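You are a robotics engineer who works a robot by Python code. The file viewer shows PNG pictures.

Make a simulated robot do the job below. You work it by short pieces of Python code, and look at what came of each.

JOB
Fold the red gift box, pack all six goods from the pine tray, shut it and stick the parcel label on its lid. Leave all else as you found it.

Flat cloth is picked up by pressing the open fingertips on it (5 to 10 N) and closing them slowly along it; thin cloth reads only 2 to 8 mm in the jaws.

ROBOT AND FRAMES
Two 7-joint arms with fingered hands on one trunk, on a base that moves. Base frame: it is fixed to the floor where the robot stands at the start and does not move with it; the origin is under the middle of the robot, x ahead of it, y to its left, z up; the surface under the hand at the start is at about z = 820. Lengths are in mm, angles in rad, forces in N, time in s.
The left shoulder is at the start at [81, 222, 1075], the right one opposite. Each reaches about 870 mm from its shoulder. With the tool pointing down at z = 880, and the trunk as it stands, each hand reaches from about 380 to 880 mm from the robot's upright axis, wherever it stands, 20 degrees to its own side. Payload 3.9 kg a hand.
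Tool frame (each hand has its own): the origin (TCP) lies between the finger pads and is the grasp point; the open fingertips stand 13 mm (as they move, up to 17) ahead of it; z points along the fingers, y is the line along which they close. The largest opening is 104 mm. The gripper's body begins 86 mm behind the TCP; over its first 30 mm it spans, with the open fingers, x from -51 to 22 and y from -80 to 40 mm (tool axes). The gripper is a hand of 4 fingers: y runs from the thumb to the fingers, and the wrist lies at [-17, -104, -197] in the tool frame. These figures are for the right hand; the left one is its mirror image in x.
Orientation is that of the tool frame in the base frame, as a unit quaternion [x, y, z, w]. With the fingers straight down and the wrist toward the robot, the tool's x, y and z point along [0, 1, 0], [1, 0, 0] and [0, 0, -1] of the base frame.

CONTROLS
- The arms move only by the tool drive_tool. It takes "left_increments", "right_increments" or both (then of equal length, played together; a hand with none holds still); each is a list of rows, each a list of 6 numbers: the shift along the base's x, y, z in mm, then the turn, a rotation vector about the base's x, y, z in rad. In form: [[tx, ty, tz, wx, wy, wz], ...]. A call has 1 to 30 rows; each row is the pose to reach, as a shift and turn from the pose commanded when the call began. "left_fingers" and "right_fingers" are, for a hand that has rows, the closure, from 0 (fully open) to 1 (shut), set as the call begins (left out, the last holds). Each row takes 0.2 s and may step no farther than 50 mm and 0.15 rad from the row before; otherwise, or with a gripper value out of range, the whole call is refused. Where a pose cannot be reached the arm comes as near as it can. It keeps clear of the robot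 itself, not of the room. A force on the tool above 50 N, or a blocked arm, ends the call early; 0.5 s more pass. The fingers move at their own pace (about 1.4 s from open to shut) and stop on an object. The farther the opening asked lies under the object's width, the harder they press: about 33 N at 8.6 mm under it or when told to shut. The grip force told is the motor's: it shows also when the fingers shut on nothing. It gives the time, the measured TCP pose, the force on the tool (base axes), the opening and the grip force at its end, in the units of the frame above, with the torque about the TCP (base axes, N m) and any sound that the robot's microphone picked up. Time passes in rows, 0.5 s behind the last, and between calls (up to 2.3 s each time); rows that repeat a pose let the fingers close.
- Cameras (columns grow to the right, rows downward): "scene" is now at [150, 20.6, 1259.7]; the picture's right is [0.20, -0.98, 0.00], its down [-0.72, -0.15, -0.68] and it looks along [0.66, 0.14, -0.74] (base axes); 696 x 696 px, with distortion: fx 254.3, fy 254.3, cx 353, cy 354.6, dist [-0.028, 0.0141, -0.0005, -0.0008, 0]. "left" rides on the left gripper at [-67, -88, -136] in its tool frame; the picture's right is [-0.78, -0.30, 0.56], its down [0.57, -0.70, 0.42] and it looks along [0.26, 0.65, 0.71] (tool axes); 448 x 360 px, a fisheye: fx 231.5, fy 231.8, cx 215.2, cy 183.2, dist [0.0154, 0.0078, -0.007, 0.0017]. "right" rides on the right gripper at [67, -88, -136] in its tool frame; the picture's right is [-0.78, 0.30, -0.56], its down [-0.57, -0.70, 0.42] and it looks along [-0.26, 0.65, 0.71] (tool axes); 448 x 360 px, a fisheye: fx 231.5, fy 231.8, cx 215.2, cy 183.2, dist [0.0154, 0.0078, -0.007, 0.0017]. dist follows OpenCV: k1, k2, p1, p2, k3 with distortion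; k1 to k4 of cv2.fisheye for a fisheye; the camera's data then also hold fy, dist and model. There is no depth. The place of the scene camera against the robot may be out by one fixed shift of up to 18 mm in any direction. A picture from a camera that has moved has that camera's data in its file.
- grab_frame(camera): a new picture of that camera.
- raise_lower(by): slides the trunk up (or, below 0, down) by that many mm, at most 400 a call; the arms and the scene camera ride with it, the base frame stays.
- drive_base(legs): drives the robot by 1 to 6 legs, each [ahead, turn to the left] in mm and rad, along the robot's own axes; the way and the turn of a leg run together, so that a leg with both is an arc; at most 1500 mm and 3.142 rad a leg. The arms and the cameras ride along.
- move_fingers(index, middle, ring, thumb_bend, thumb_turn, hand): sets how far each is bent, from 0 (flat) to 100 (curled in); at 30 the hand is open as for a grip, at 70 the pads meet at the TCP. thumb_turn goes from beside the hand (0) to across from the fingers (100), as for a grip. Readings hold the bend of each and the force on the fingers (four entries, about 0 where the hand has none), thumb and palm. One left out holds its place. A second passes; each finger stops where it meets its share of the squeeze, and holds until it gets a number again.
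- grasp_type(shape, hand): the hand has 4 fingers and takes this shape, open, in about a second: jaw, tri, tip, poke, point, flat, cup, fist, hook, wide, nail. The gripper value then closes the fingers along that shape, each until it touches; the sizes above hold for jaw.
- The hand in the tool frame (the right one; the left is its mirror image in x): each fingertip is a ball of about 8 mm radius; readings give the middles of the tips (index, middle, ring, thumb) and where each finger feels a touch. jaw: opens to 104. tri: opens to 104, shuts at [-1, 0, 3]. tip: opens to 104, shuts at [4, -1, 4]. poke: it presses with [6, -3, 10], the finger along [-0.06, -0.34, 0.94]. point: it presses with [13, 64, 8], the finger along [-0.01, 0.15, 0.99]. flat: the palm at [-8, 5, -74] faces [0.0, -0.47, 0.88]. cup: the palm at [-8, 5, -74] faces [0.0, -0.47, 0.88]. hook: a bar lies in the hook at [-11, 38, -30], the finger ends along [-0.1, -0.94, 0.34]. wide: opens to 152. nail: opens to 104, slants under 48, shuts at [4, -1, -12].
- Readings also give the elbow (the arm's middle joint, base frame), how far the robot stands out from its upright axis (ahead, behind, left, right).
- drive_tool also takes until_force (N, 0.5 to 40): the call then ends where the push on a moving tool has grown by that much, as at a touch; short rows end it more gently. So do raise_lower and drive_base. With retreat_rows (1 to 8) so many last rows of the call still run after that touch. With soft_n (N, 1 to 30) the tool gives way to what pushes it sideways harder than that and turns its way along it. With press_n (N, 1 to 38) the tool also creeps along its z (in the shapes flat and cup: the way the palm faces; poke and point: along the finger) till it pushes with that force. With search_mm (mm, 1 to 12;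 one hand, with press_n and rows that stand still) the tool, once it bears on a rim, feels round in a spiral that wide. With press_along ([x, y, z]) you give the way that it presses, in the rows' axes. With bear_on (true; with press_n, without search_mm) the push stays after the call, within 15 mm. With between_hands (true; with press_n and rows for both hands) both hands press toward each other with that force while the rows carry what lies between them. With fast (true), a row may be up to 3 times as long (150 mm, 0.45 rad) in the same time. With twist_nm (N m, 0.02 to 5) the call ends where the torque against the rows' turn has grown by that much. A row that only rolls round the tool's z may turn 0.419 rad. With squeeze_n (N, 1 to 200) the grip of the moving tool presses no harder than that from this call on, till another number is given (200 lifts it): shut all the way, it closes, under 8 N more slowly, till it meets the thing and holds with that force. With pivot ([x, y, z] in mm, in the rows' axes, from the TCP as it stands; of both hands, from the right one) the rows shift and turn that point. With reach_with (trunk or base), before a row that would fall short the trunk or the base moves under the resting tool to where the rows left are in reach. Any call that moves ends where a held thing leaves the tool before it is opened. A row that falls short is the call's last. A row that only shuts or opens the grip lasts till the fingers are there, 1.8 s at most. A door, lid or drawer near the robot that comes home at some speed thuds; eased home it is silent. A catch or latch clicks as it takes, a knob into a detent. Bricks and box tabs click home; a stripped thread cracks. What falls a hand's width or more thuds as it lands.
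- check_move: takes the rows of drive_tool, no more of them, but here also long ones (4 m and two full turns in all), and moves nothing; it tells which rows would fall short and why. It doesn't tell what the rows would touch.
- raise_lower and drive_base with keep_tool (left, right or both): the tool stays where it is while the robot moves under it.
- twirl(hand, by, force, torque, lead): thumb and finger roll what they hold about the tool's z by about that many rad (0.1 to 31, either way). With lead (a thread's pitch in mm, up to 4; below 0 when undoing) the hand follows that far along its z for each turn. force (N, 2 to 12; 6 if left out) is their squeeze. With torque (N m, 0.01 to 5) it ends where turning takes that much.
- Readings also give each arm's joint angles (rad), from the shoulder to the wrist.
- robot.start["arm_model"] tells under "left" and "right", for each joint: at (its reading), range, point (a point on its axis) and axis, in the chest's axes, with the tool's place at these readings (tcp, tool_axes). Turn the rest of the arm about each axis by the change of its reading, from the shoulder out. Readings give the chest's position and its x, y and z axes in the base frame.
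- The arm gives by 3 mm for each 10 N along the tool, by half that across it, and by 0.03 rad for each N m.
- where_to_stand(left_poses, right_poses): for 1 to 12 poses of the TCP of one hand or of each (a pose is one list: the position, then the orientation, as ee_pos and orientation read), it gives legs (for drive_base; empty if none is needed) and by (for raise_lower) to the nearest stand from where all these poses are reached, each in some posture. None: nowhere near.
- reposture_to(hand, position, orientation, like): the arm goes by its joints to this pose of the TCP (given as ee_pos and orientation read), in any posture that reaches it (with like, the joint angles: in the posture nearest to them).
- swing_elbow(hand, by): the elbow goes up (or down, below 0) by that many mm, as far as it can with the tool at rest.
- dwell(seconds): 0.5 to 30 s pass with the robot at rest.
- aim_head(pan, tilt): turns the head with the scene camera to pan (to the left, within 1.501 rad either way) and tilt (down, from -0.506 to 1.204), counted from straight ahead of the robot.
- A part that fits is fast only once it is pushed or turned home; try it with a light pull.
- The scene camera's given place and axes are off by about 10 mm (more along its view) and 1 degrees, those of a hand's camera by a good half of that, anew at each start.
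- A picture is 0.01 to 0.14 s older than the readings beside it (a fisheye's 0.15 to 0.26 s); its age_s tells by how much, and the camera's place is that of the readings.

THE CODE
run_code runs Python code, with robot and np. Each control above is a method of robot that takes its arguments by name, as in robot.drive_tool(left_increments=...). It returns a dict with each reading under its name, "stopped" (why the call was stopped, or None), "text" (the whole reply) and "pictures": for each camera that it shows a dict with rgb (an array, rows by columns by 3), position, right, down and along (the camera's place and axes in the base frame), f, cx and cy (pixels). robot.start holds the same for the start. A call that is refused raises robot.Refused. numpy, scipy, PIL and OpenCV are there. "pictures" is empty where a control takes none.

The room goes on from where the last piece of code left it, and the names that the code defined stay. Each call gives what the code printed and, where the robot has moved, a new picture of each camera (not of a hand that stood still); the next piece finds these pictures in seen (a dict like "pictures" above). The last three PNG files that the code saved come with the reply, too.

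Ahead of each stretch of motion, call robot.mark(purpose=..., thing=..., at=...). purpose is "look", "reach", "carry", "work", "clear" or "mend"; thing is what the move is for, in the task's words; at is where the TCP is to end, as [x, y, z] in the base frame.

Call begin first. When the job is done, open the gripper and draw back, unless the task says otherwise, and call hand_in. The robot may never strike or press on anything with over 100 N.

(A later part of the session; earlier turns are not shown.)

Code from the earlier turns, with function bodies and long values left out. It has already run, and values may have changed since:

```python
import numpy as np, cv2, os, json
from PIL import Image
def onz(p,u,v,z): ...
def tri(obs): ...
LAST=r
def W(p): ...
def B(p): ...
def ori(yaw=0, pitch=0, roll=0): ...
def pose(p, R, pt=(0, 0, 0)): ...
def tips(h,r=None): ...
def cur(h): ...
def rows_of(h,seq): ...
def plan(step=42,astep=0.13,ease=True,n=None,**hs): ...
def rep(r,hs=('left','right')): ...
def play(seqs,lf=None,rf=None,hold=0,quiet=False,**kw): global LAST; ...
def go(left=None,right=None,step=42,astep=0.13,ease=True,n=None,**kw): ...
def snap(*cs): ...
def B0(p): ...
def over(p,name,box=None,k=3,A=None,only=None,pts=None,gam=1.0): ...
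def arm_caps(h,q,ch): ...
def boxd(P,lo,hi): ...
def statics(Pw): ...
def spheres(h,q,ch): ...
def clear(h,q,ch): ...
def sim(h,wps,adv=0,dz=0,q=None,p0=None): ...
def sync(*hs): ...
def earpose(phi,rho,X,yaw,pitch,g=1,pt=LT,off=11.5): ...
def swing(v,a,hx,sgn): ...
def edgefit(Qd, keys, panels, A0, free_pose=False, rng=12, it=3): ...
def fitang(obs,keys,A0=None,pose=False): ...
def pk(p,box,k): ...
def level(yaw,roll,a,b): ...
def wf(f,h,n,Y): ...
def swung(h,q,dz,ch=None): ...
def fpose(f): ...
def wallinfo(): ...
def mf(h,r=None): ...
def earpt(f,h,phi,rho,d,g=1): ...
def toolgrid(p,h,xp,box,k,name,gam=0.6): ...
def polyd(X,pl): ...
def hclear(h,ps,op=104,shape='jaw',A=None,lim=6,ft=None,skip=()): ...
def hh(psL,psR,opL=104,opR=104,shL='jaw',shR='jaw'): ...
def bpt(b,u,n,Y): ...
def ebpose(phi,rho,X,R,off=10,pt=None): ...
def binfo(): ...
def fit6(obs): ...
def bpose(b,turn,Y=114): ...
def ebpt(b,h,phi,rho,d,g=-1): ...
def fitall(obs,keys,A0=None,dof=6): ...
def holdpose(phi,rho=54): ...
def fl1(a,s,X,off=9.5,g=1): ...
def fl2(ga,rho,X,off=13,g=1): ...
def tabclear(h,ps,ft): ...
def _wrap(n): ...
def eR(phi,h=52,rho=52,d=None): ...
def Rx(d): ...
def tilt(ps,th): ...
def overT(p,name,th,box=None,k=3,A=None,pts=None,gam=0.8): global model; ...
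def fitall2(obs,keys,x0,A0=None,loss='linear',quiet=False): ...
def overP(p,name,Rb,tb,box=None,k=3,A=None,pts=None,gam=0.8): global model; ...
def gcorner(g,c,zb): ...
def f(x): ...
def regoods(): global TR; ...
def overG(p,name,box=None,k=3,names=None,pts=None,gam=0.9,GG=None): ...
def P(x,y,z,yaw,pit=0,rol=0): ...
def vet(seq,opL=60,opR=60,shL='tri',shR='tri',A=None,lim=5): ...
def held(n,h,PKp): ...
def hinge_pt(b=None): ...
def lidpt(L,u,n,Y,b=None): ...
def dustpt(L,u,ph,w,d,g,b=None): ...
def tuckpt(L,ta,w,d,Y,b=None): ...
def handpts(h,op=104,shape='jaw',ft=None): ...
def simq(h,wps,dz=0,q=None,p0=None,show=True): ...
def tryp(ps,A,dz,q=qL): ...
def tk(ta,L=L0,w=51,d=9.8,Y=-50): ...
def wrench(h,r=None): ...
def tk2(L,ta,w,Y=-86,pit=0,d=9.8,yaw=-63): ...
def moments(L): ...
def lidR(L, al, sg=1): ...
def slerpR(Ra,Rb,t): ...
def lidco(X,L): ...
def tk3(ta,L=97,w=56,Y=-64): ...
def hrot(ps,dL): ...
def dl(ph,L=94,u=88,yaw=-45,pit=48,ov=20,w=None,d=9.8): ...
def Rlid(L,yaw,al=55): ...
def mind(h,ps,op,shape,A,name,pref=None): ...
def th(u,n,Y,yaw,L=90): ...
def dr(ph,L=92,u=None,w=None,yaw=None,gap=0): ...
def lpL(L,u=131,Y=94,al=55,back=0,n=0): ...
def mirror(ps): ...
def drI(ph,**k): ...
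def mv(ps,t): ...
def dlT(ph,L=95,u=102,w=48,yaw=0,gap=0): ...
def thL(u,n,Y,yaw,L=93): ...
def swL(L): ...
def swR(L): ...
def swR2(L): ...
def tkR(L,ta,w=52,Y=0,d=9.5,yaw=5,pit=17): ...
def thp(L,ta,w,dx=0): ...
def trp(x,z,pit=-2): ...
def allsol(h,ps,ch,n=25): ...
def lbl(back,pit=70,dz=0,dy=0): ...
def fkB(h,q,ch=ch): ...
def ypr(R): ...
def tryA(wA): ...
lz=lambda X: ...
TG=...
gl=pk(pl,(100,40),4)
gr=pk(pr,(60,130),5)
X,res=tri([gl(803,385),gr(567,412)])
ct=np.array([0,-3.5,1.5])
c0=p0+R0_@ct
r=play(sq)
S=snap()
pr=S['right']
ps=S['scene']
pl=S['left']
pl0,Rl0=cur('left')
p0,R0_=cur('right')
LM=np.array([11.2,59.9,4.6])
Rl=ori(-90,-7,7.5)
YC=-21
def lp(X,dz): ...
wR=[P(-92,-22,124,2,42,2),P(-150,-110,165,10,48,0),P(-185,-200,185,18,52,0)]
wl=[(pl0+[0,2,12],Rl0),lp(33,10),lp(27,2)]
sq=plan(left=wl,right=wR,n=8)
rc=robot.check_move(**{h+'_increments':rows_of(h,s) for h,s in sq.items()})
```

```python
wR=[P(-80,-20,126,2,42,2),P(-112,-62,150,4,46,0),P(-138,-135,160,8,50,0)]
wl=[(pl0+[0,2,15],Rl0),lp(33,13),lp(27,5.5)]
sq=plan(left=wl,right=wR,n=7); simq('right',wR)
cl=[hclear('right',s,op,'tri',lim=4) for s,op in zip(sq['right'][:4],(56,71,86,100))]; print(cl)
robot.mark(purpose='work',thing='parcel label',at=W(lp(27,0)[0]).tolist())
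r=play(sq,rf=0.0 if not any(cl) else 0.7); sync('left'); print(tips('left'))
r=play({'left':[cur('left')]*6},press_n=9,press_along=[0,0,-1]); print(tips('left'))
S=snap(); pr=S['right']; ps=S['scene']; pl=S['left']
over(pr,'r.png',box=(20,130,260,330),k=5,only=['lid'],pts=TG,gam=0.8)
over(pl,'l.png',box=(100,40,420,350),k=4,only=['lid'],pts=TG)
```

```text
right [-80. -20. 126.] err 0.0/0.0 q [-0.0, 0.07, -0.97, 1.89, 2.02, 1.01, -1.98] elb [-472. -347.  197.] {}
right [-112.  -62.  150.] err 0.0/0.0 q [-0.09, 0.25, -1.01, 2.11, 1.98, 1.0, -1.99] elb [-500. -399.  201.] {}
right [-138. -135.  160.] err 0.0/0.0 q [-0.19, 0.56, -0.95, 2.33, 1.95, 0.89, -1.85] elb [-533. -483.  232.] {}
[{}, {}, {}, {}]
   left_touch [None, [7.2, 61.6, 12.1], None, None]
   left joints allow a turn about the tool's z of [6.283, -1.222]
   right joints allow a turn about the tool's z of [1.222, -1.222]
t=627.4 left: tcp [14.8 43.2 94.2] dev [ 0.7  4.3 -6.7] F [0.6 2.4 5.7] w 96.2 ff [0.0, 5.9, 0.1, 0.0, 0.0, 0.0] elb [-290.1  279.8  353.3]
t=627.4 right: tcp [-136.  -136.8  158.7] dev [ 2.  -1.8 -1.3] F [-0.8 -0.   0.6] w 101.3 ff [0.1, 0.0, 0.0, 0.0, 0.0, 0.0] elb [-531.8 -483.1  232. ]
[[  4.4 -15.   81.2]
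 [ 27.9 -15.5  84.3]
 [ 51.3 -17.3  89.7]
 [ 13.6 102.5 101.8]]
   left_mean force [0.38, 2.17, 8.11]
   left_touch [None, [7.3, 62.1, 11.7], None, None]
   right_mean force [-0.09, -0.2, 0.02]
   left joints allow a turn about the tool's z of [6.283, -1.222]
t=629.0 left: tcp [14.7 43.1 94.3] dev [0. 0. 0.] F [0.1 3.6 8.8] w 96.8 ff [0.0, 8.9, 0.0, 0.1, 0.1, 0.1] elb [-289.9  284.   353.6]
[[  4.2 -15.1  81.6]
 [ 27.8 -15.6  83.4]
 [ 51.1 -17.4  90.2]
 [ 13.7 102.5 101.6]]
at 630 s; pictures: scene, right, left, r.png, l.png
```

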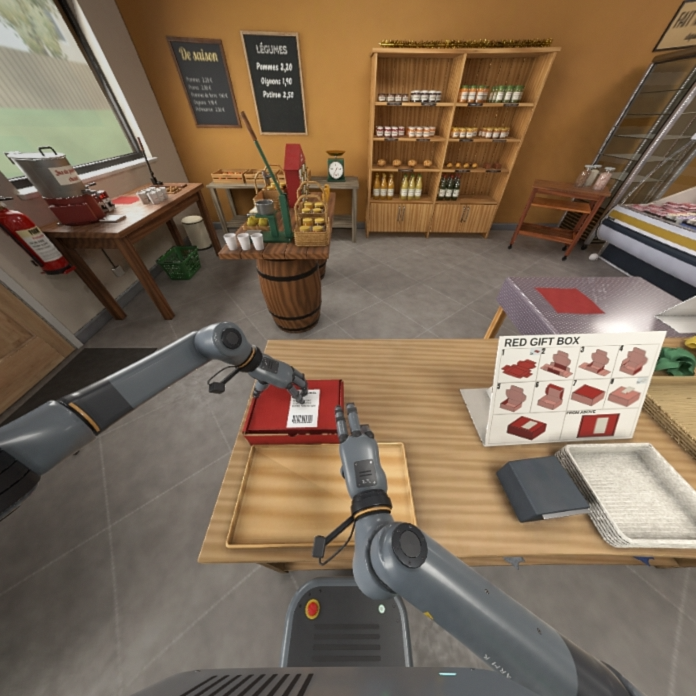

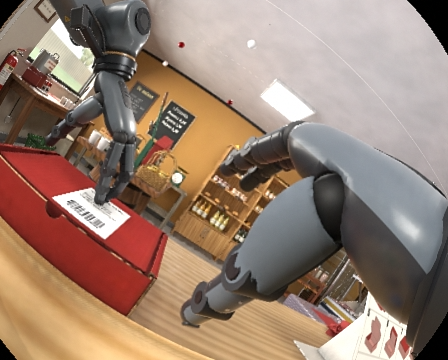

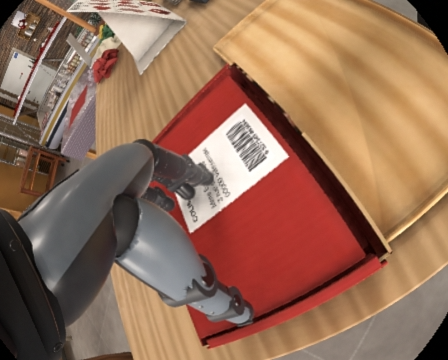

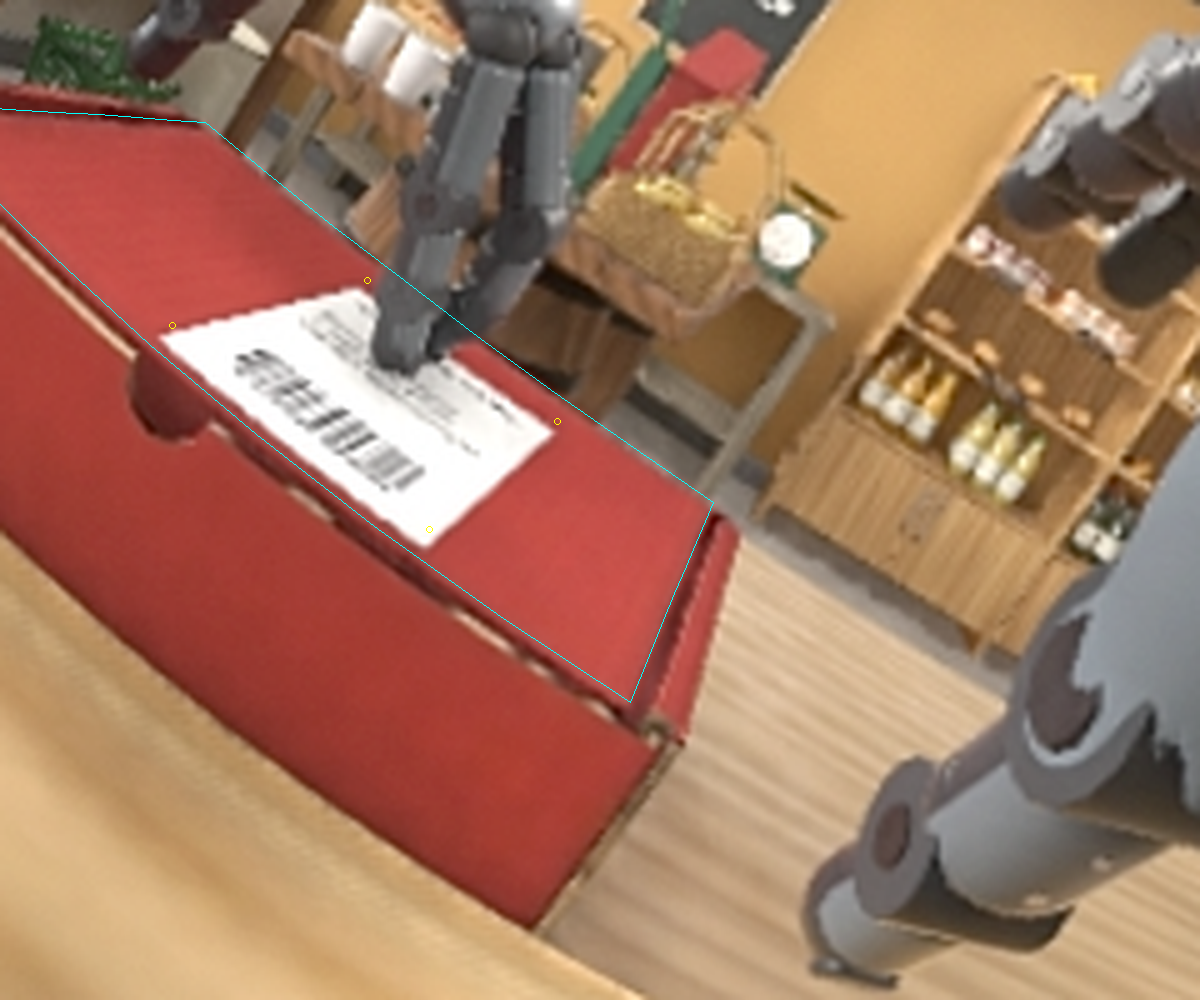

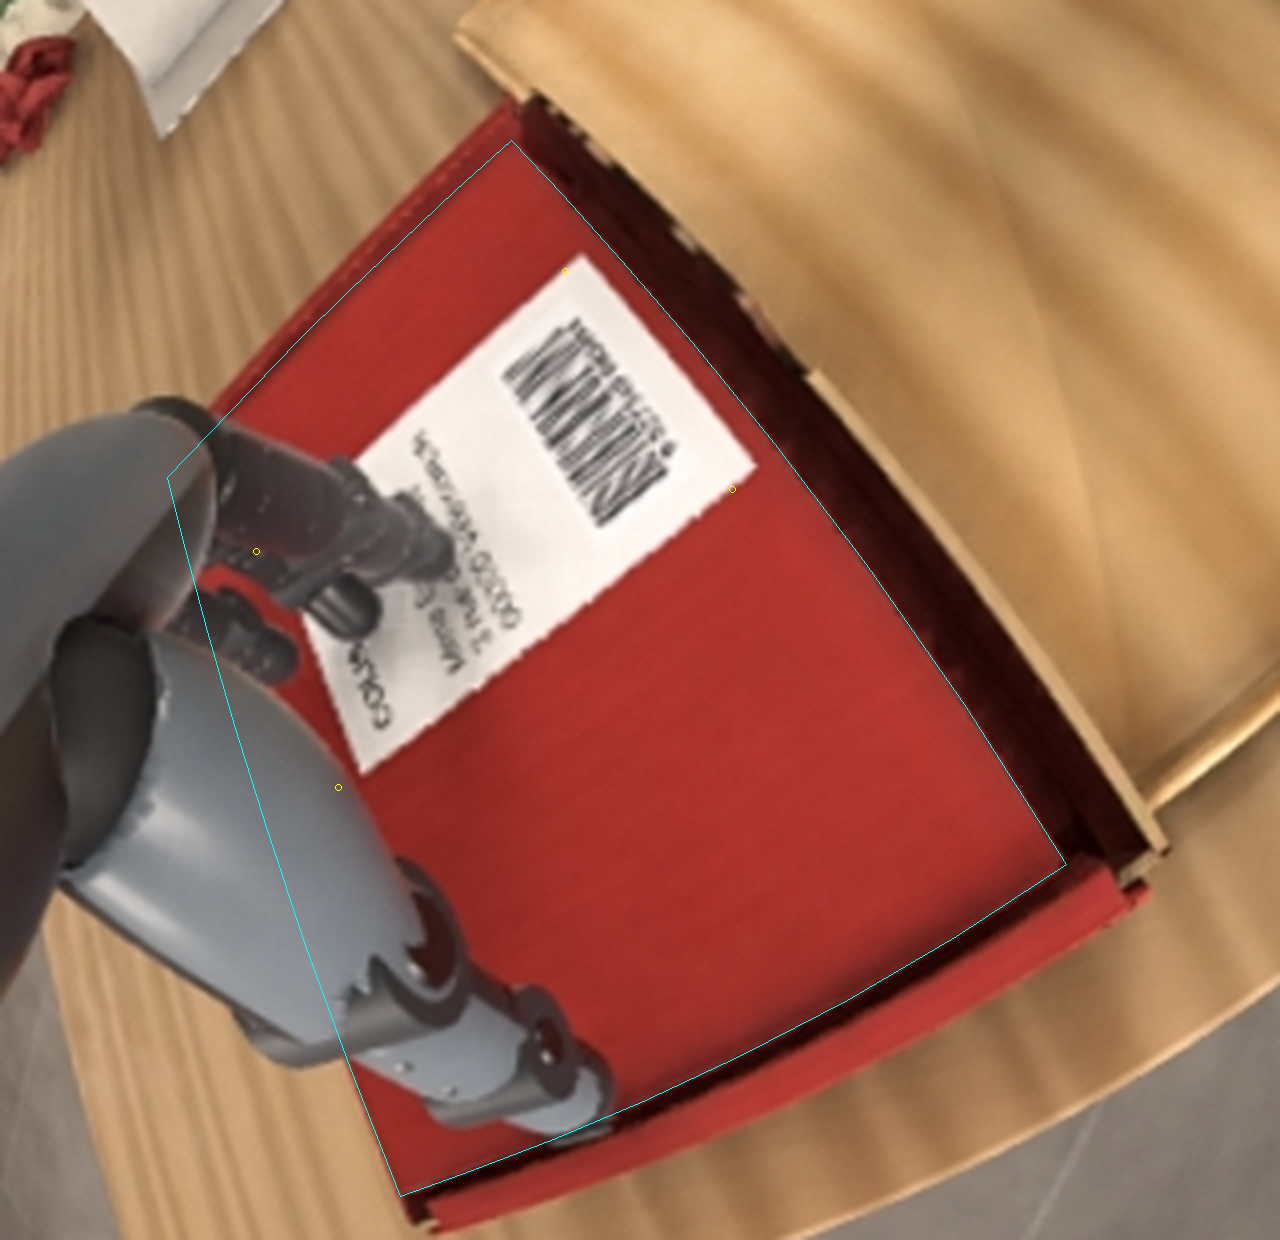

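```python
YC=-24
for X in (-11,-47):
    pl0,Rl0=cur('left')
    robot.mark(purpose='work',thing='parcel label',at=W(lp(X,0)[0]).tolist())
    r=go(left=[(pl0+[-2,0,14],Rl0),lp(X+10,15),lp(X,6)],n=5); sync('left'); print(tips('left')[:2])
    r=play({'left':[cur('left')]*6},press_n=9 if X>-30 else 8,press_along=[0,0,-1]); print(tips('left')[:2])
    if r['stopped']: break
S=snap(); pr=S['right']; ps=S['scene']; pl=S['left']
over(pr,'r.png',box=(0,130,240,330),k=5,only=['lid'],pts=TG,gam=0.8)
over(pl,'l.png',box=(100,40,420,350),k=4,only=['lid'],pts=TG)
```

```text
left joints allow a turn about the tool's z of [6.283, -1.222]
t=631.6 left: tcp [-25.4  37.4  94.8] dev [-1.5  1.5 -5.1] F [-0.1 -0.1  1.1] w 96.4 ff [0.1, 0.1, 0.1, 0.1, 0.1, 0.0] elb [-311.2  303.6  358.4]
[[-36.2 -20.8  82.2]
 [-12.7 -21.3  84.8]]
   left_mean force [0.53, 1.06, 7.21]
   left_touch [None, [6.9, 62.7, 12.7], None, None]
   right_mean force [-0.11, -0.25, -0.09]
   left joints allow a turn about the tool's z of [6.283, -1.222]
t=633.4 left: tcp [-25.   35.3  92.7] dev [0. 0. 0.] F [-0.   2.5 10.1] w 97.0 ff [0.1, 10.7, 0.0, 0.1, 0.1, 0.1] elb [-315.9  303.1  353.2]
[[-36.  -23.1  81.2]
 [-12.6 -22.9  83.2]]
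   left_touch [None, [7.0, 63.8, 12.9], None, None]
   left joints allow a turn about the tool's z of [6.283, -1.222]
t=635.8 left: tcp [-58.9  35.1  91.9] dev [ 1.  -0.8 -6.6] F [-0.3 -1.4  2.7] w 97.1 ff [0.1, 1.6, 0.0, 0.0, 0.0, 0.0] elb [-334.6  318.   360.7]
[[-69.9 -23.1  79.6]
 [-47.2 -24.9  81.3]]
   left_mean force [-0.77, 0.38, 6.7]
   left_touch [None, [6.6, 61.9, 12.4], None, None]
   right_mean force [0.05, 0.08, 0.3]
   left joints allow a turn about the tool's z of [3.142, -1.222]
t=637.3 left: tcp [-60.5  35.8  91.1] dev [0. 0. 0.] F [-1.7  1.5  8.5] w 96.5 ff [0.1, 8.5, 0.0, 0.0, 0.0, 0.0] elb [-335.5  321.5  358.3]
[[-71.6 -22.5  79.2]
 [-48.6 -22.4  80.8]]
at 638 s; pictures: scene, left, r.png, l.png
```

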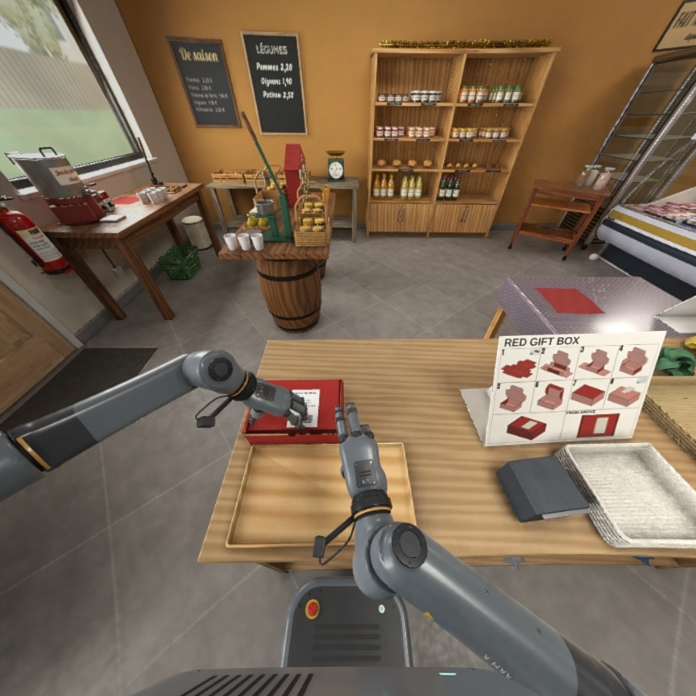

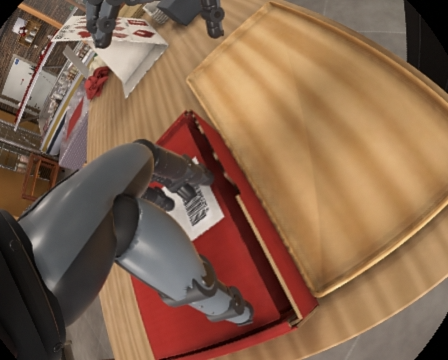

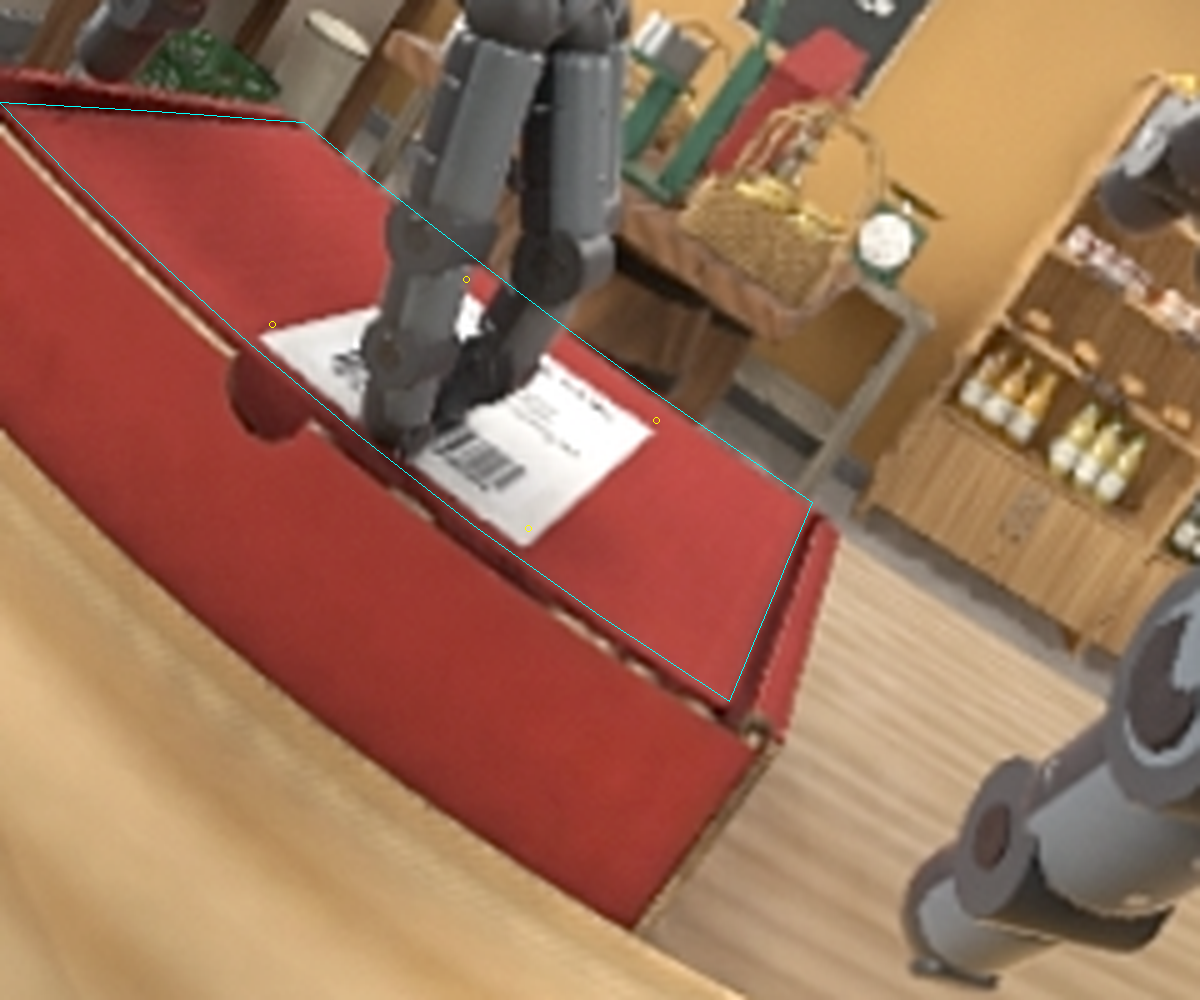

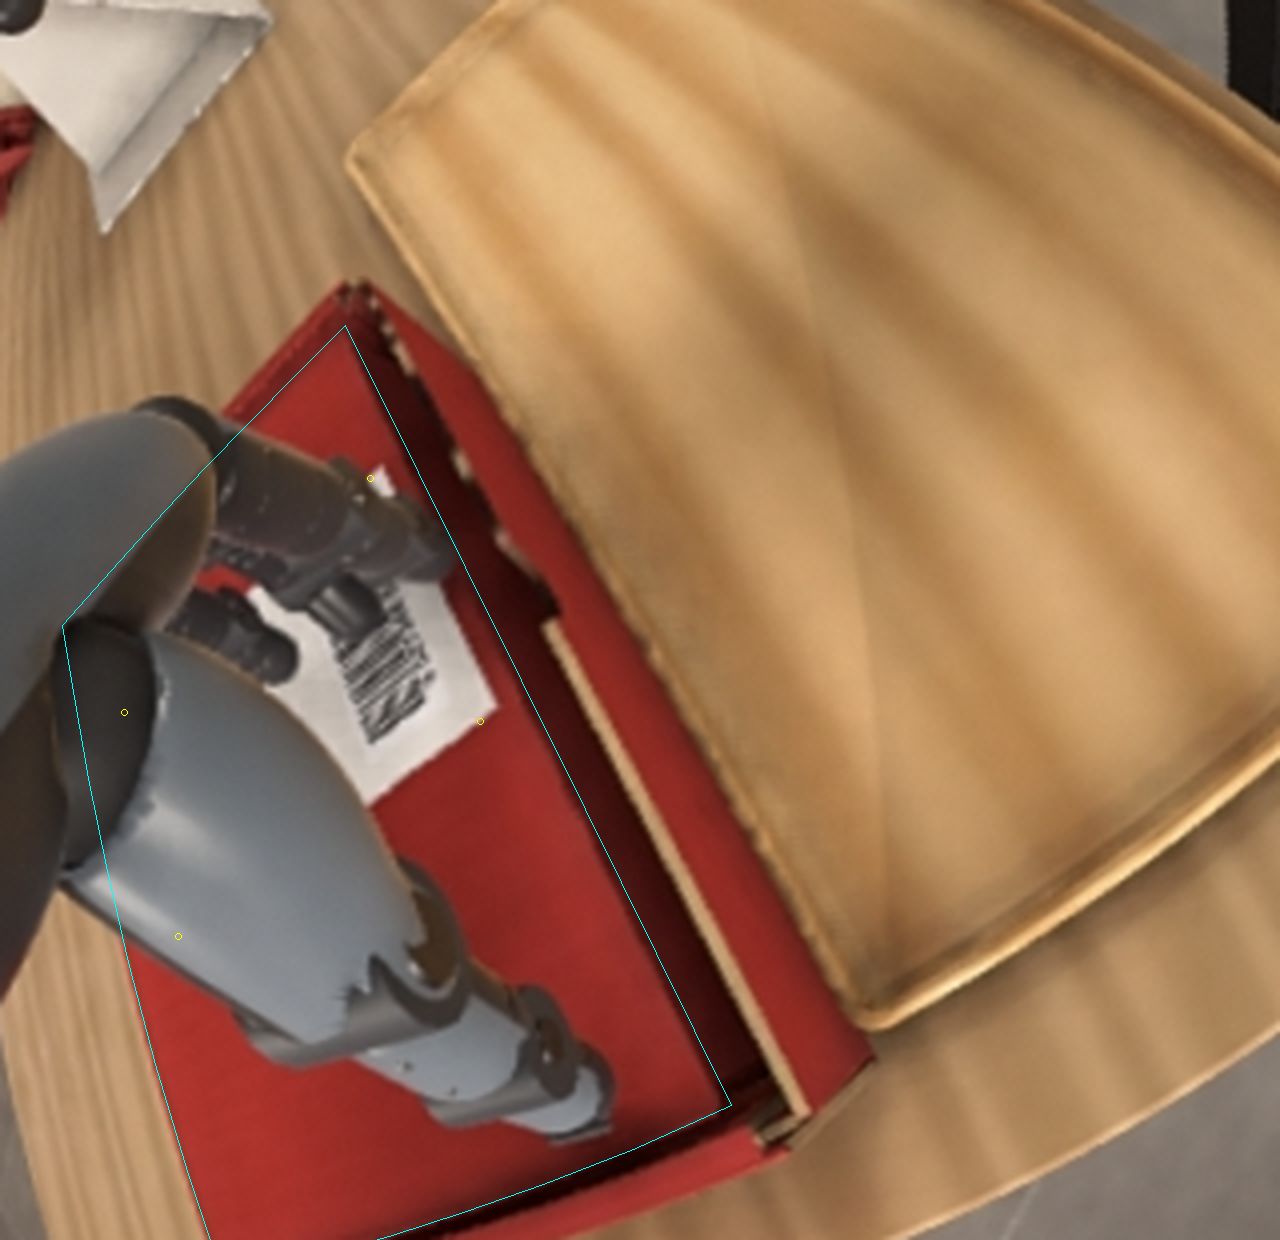

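```python
pl0,Rl0=cur('left'); p0,R0_=cur('right')
wl=[(pl0+[0,0,30],Rl0),P(-95,120,185,-80,-3,4),P(-130,200,225,-70,0,0)]
wR=[P(-150,-215,235,14,50,0)]
simq('left',wl); simq('right',wR)
sq=plan(left=wl,right=wR); print(len(sq['left']))
rc=robot.check_move(**{h+'_increments':rows_of(h,s) for h,s in sq.items()}); print(rc['text'])
```

```text
left [-60.  36. 121.] err 0.0/0.0 q [0.5, 1.07, -0.74, 1.67, -1.58, 1.05, 1.97] elb [-336.  326.  371.] {}
left [-95. 120. 185.] err 0.0/0.0 q [0.23, 1.39, -0.48, 1.82, -1.27, 1.02, 1.95] elb [-408.  374.  432.] {}
left [-130.  200.  225.] err 0.1/0.1 q [-0.31, 1.51, 0.04, 1.82, -1.05, 1.07, 1.87] elb [-480.  386.  467.] {}
right [-150. -215.  235.] err 15.9/15.9 q [-0.7, 0.39, -0.32, 2.49, 2.84, 0.15, -2.69] elb [-669. -431.  269.] {}
7
right hand would fall short: row 6, 7 (row 6: joint 4, 5 at its end (1 is at the shoulder); short by 7.0 mm and 0.0 rad; another posture of the arm reaches the last pose; with reach_with the robot looks for a place from which the rows are in reach)
left fingertips at the last pose, as now bent (base frame): [[792.0, 633.0, 1038.0], [815.0, 633.0, 1036.0], [839.0, 635.0, 1040.0], [797.0, 752.0, 1041.0]]
right fingertips at the last pose, as now bent (base frame): [[704.0, 308.0, 1098.0], [706.0, 285.0, 1097.0], [617.0, 270.0, 1083.0], [627.0, 299.0, 1007.0]]
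at 640 s; pictures: scene
```

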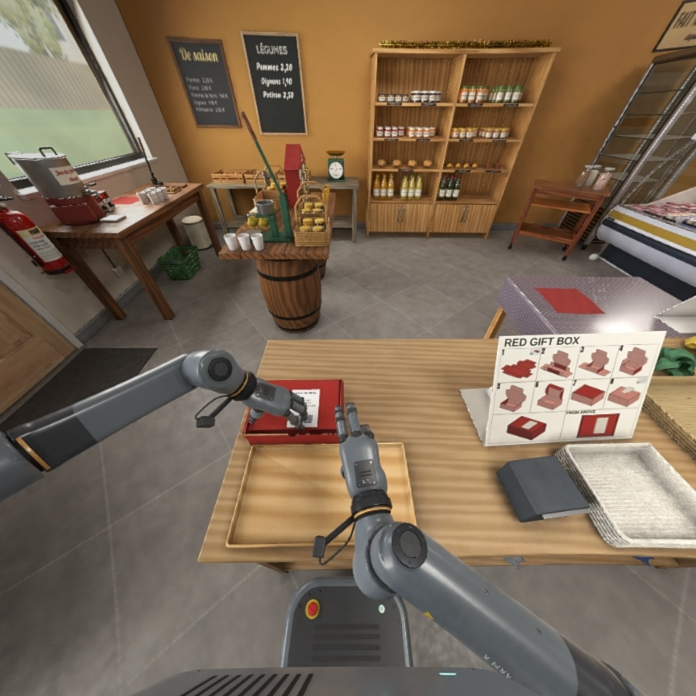

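```python
for wR in ([P(-135,-215,205,30,50,0)],[P(-125,-205,195,24,50,0)],[P(-125,-185,185,16,50,0)]):
    simq('right',wR)
    sq=plan(left=wl,right=wR)
    rc=robot.check_move(**{h+'_increments':rows_of(h,s) for h,s in sq.items()}); print(rc['text'].split('\n')[0])
    if 'every row is in reach' in rc['text']: break
else: sq=plan(left=wl)
robot.mark(purpose='clear',thing='parcel label',at=W(wl[-1][0]).tolist())
r=play(sq)
S=snap(); pr=S['right']; ps=S['scene']; pl=S['left']
Image.fromarray(ps['rgb'][320:590,180:470]).resize((1450,1350),Image.LANCZOS).save('s.png')
Image.fromarray(pl['rgb']).resize((1344,1080),Image.LANCZOS).save('l.png')
Image.fromarray(pr['rgb'][120:360,0:280]).resize((1400,1200),Image.LANCZOS).save('r.png')
```

```text
right [-135. -215.  205.] err 0.2/0.2 q [-0.35, 1.0, -0.41, 2.49, 2.49, 0.29, -1.83] elb [-555. -583.  327.] {}
every row is in reach
   left joints allow a turn about the tool's z of [5.061, -0.698]
   right joints allow a turn about the tool's z of [1.047, -1.571]
t=644.4 left: tcp [-127.9  198.1  220.3] dev [ 2.1 -1.9 -4.7] F [-0.2  0.5 -0.4] w 96.4 ff [0.0, 0.1, 0.0, 0.0, 0.0, 0.0] elb [-468.6  384.4  509. ]
t=644.4 right: tcp [-132.8 -215.8  203.6] dev [ 2.2 -0.8 -1.4] F [-0.1  0.5 -0.2] w 101.3 ff [0.0, 0.1, 0.0, 0.0, 0.0, 0.0] elb [-536.3 -593.3  341.2]
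at 645 s; pictures: scene, right, left, s.png, l.png, r.png
```

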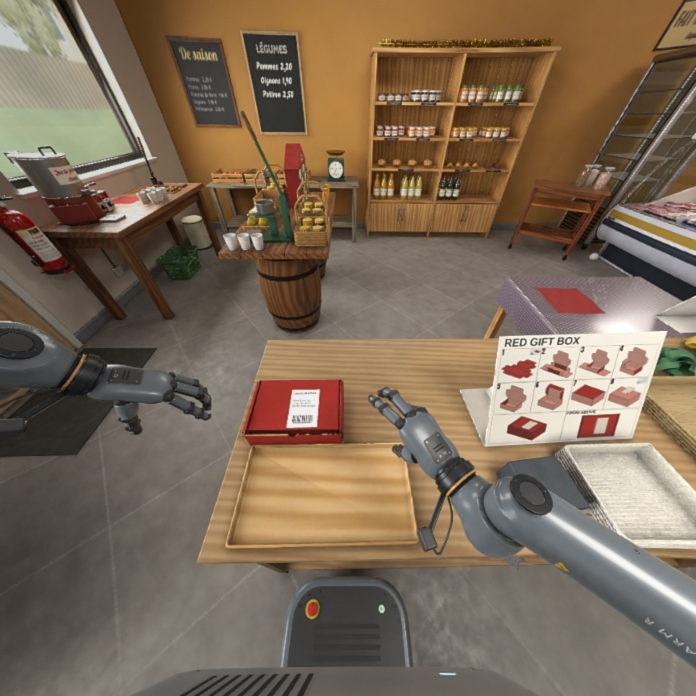

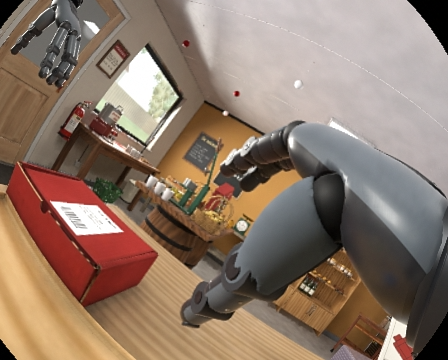

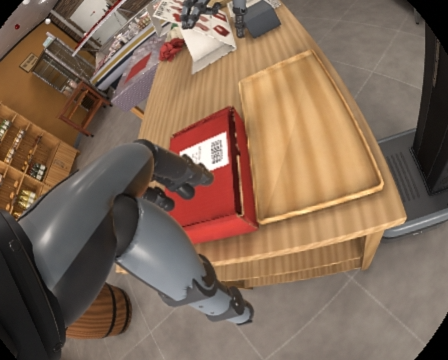

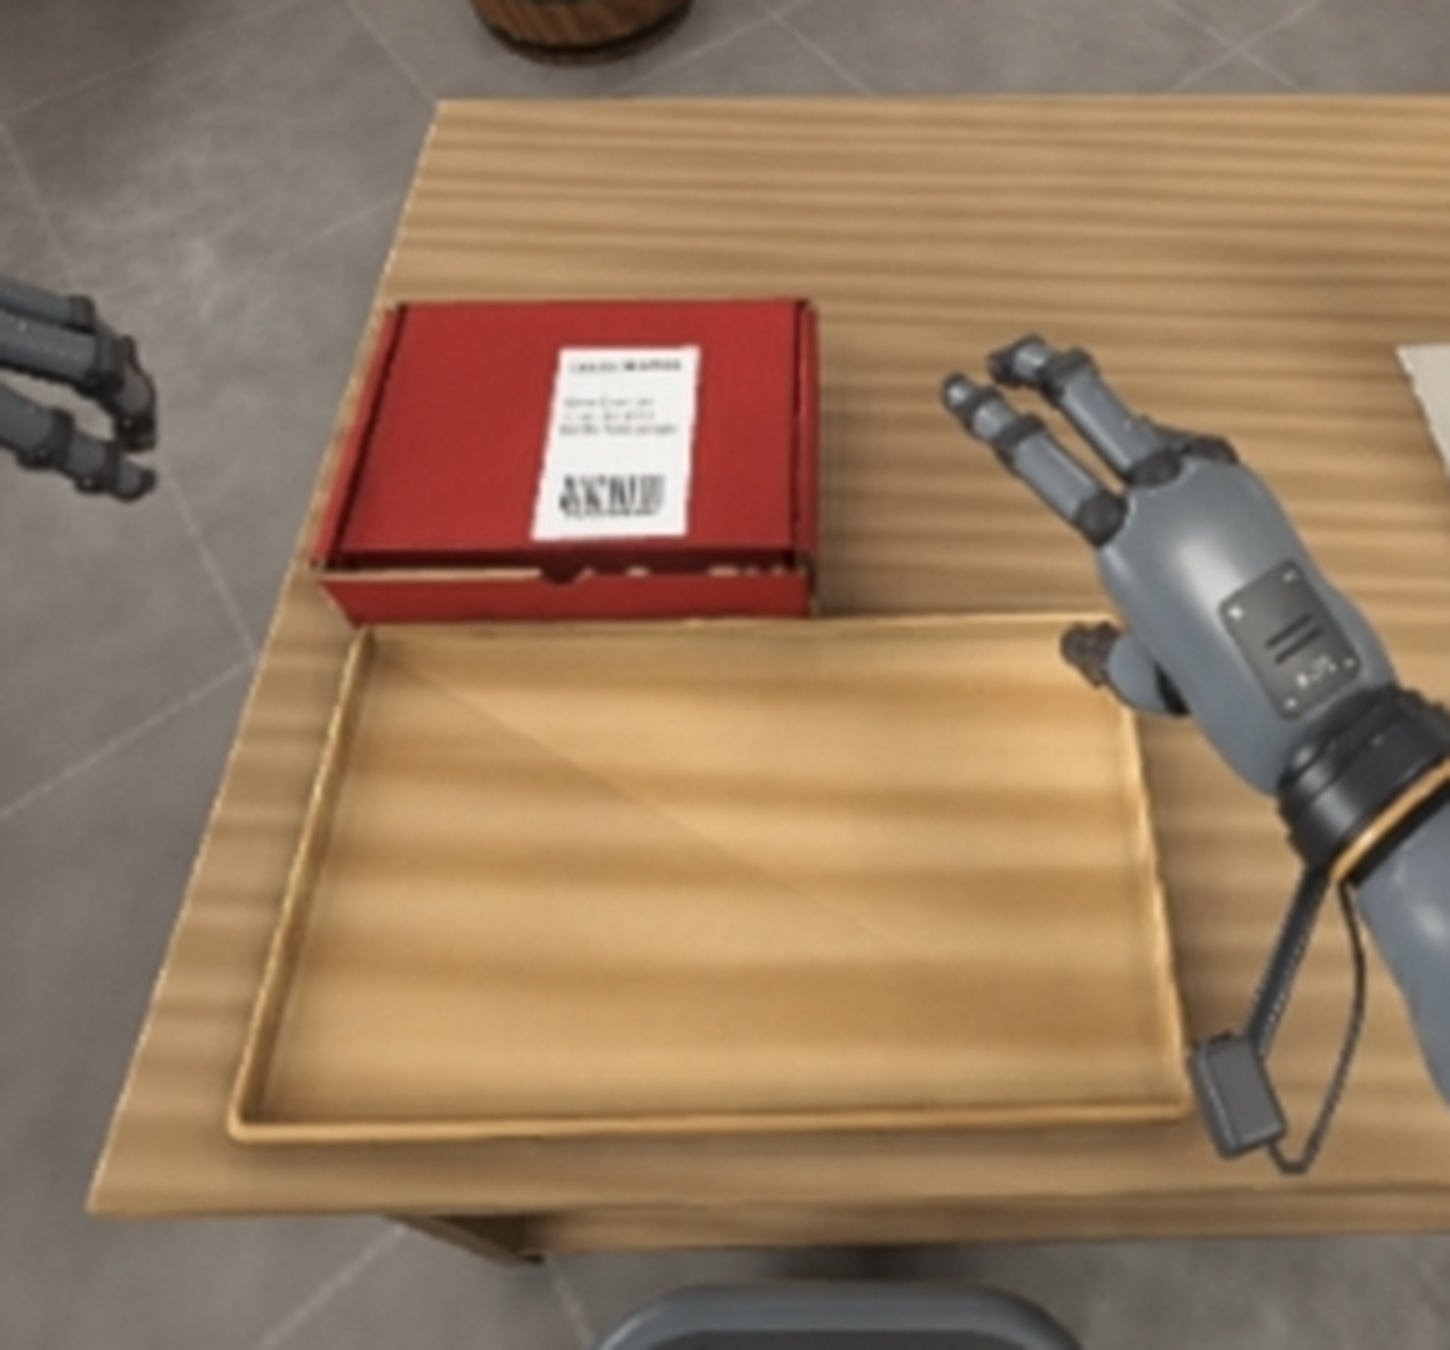

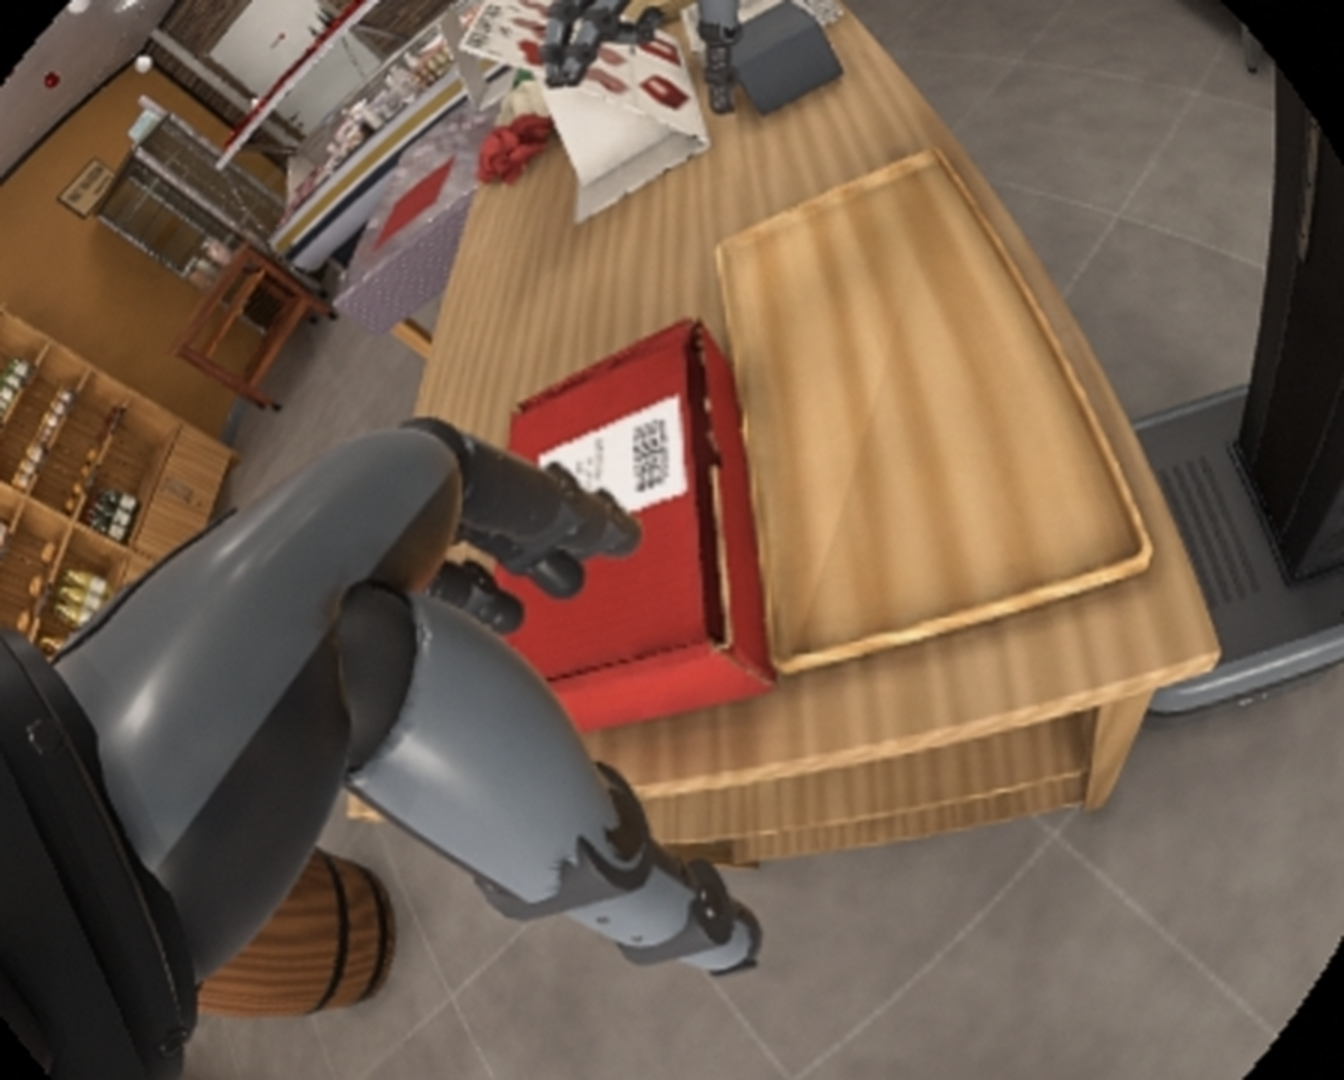

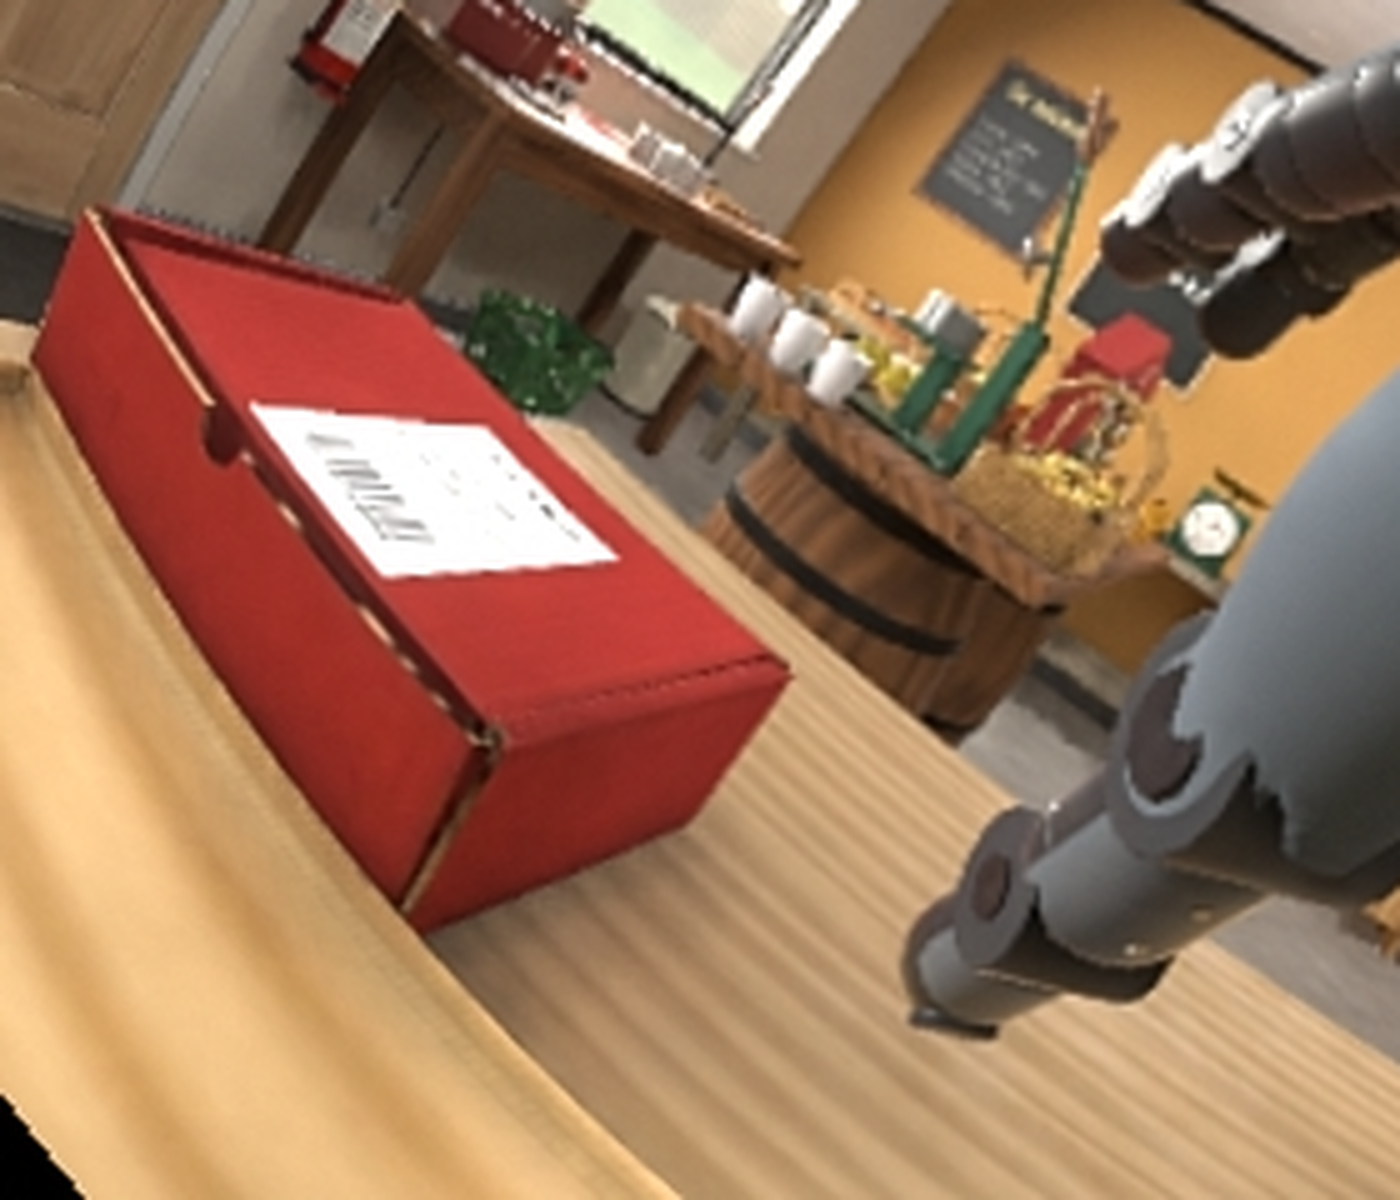

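```python
gs=pk(ps,(180,320),5); gr=pk(pr,(0,120),5); gl=pk(pl,(0,0),3)
for n,o in (('FL',[gs(561,349),gr(489,425)]),('FR',[gs(701,346),gr(620,559),gl(538,457)]),('NL',[gs(531,540),gr(249,404),gl(687,492)]),('NR',[gs(687,535),gr(386,577),gl(681,396)])):
    X,res=tri(o); b=B(X); print(n,b,'over lid %.1f'%(b[2]-lz(b[0])),res)
C=[B0(onz(*gs(*q),820+22)) for q in [(362,628),(232,1137),(1192,1110)]]
c=(np.array(C[0])+C[2])/2; d=C[1]-C[2]; print('tray',c,np.degrees(np.arctan2(-d[0],d[1])),'first place (-277,74), 4.4')
Image.fromarray(robot.start['pictures']['scene']['rgb']).resize((1044,1044),Image.LANCZOS).save('start.png')
```

```text
FL [47.3 18.  78.3] over lid 2.3 [array([ 0.1, -0. ]), array([-0.1, -0.1])]
FR [ 50.2 -58.6  75.1] over lid -0.9 [array([-0.4,  0. ]), array([-0. ,  0.5]), array([-0.2, -0.4])]
NL [-66.6  18.7  71.4] over lid -0.0 [array([-0.,  0.]), array([-0.5,  0.1]), array([-0.5, -0.2])]
NR [-65.8 -59.1  70.7] over lid -0.7 [array([-0.2,  0.3]), array([-0.6,  0.5]), array([-1. , -0.3])]
tray [-282.6   73.4   22. ] 3.8843491329731683 first place (-277,74), 4.4
at 645 s; pictures: start.png
```

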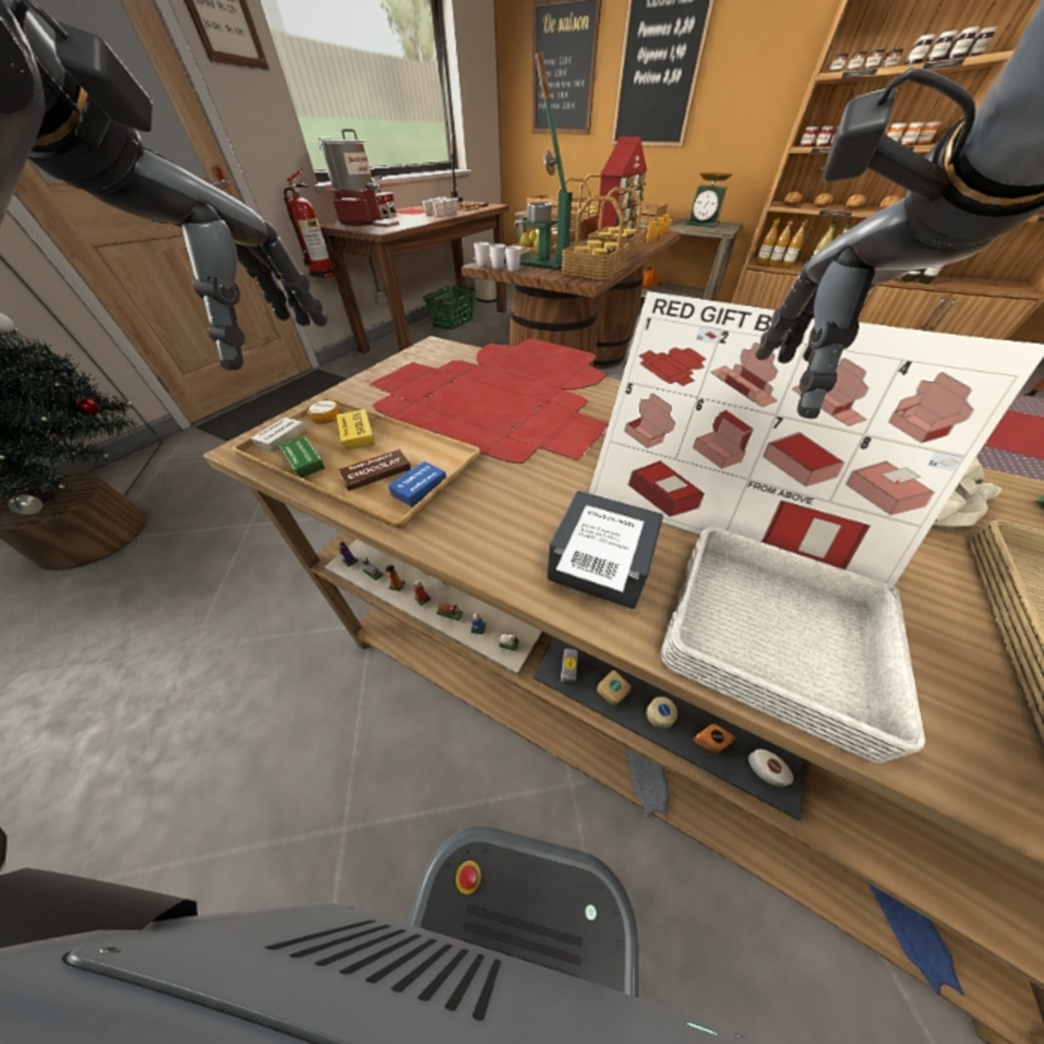

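Request:
hand_in()

```text
Handed in.
```

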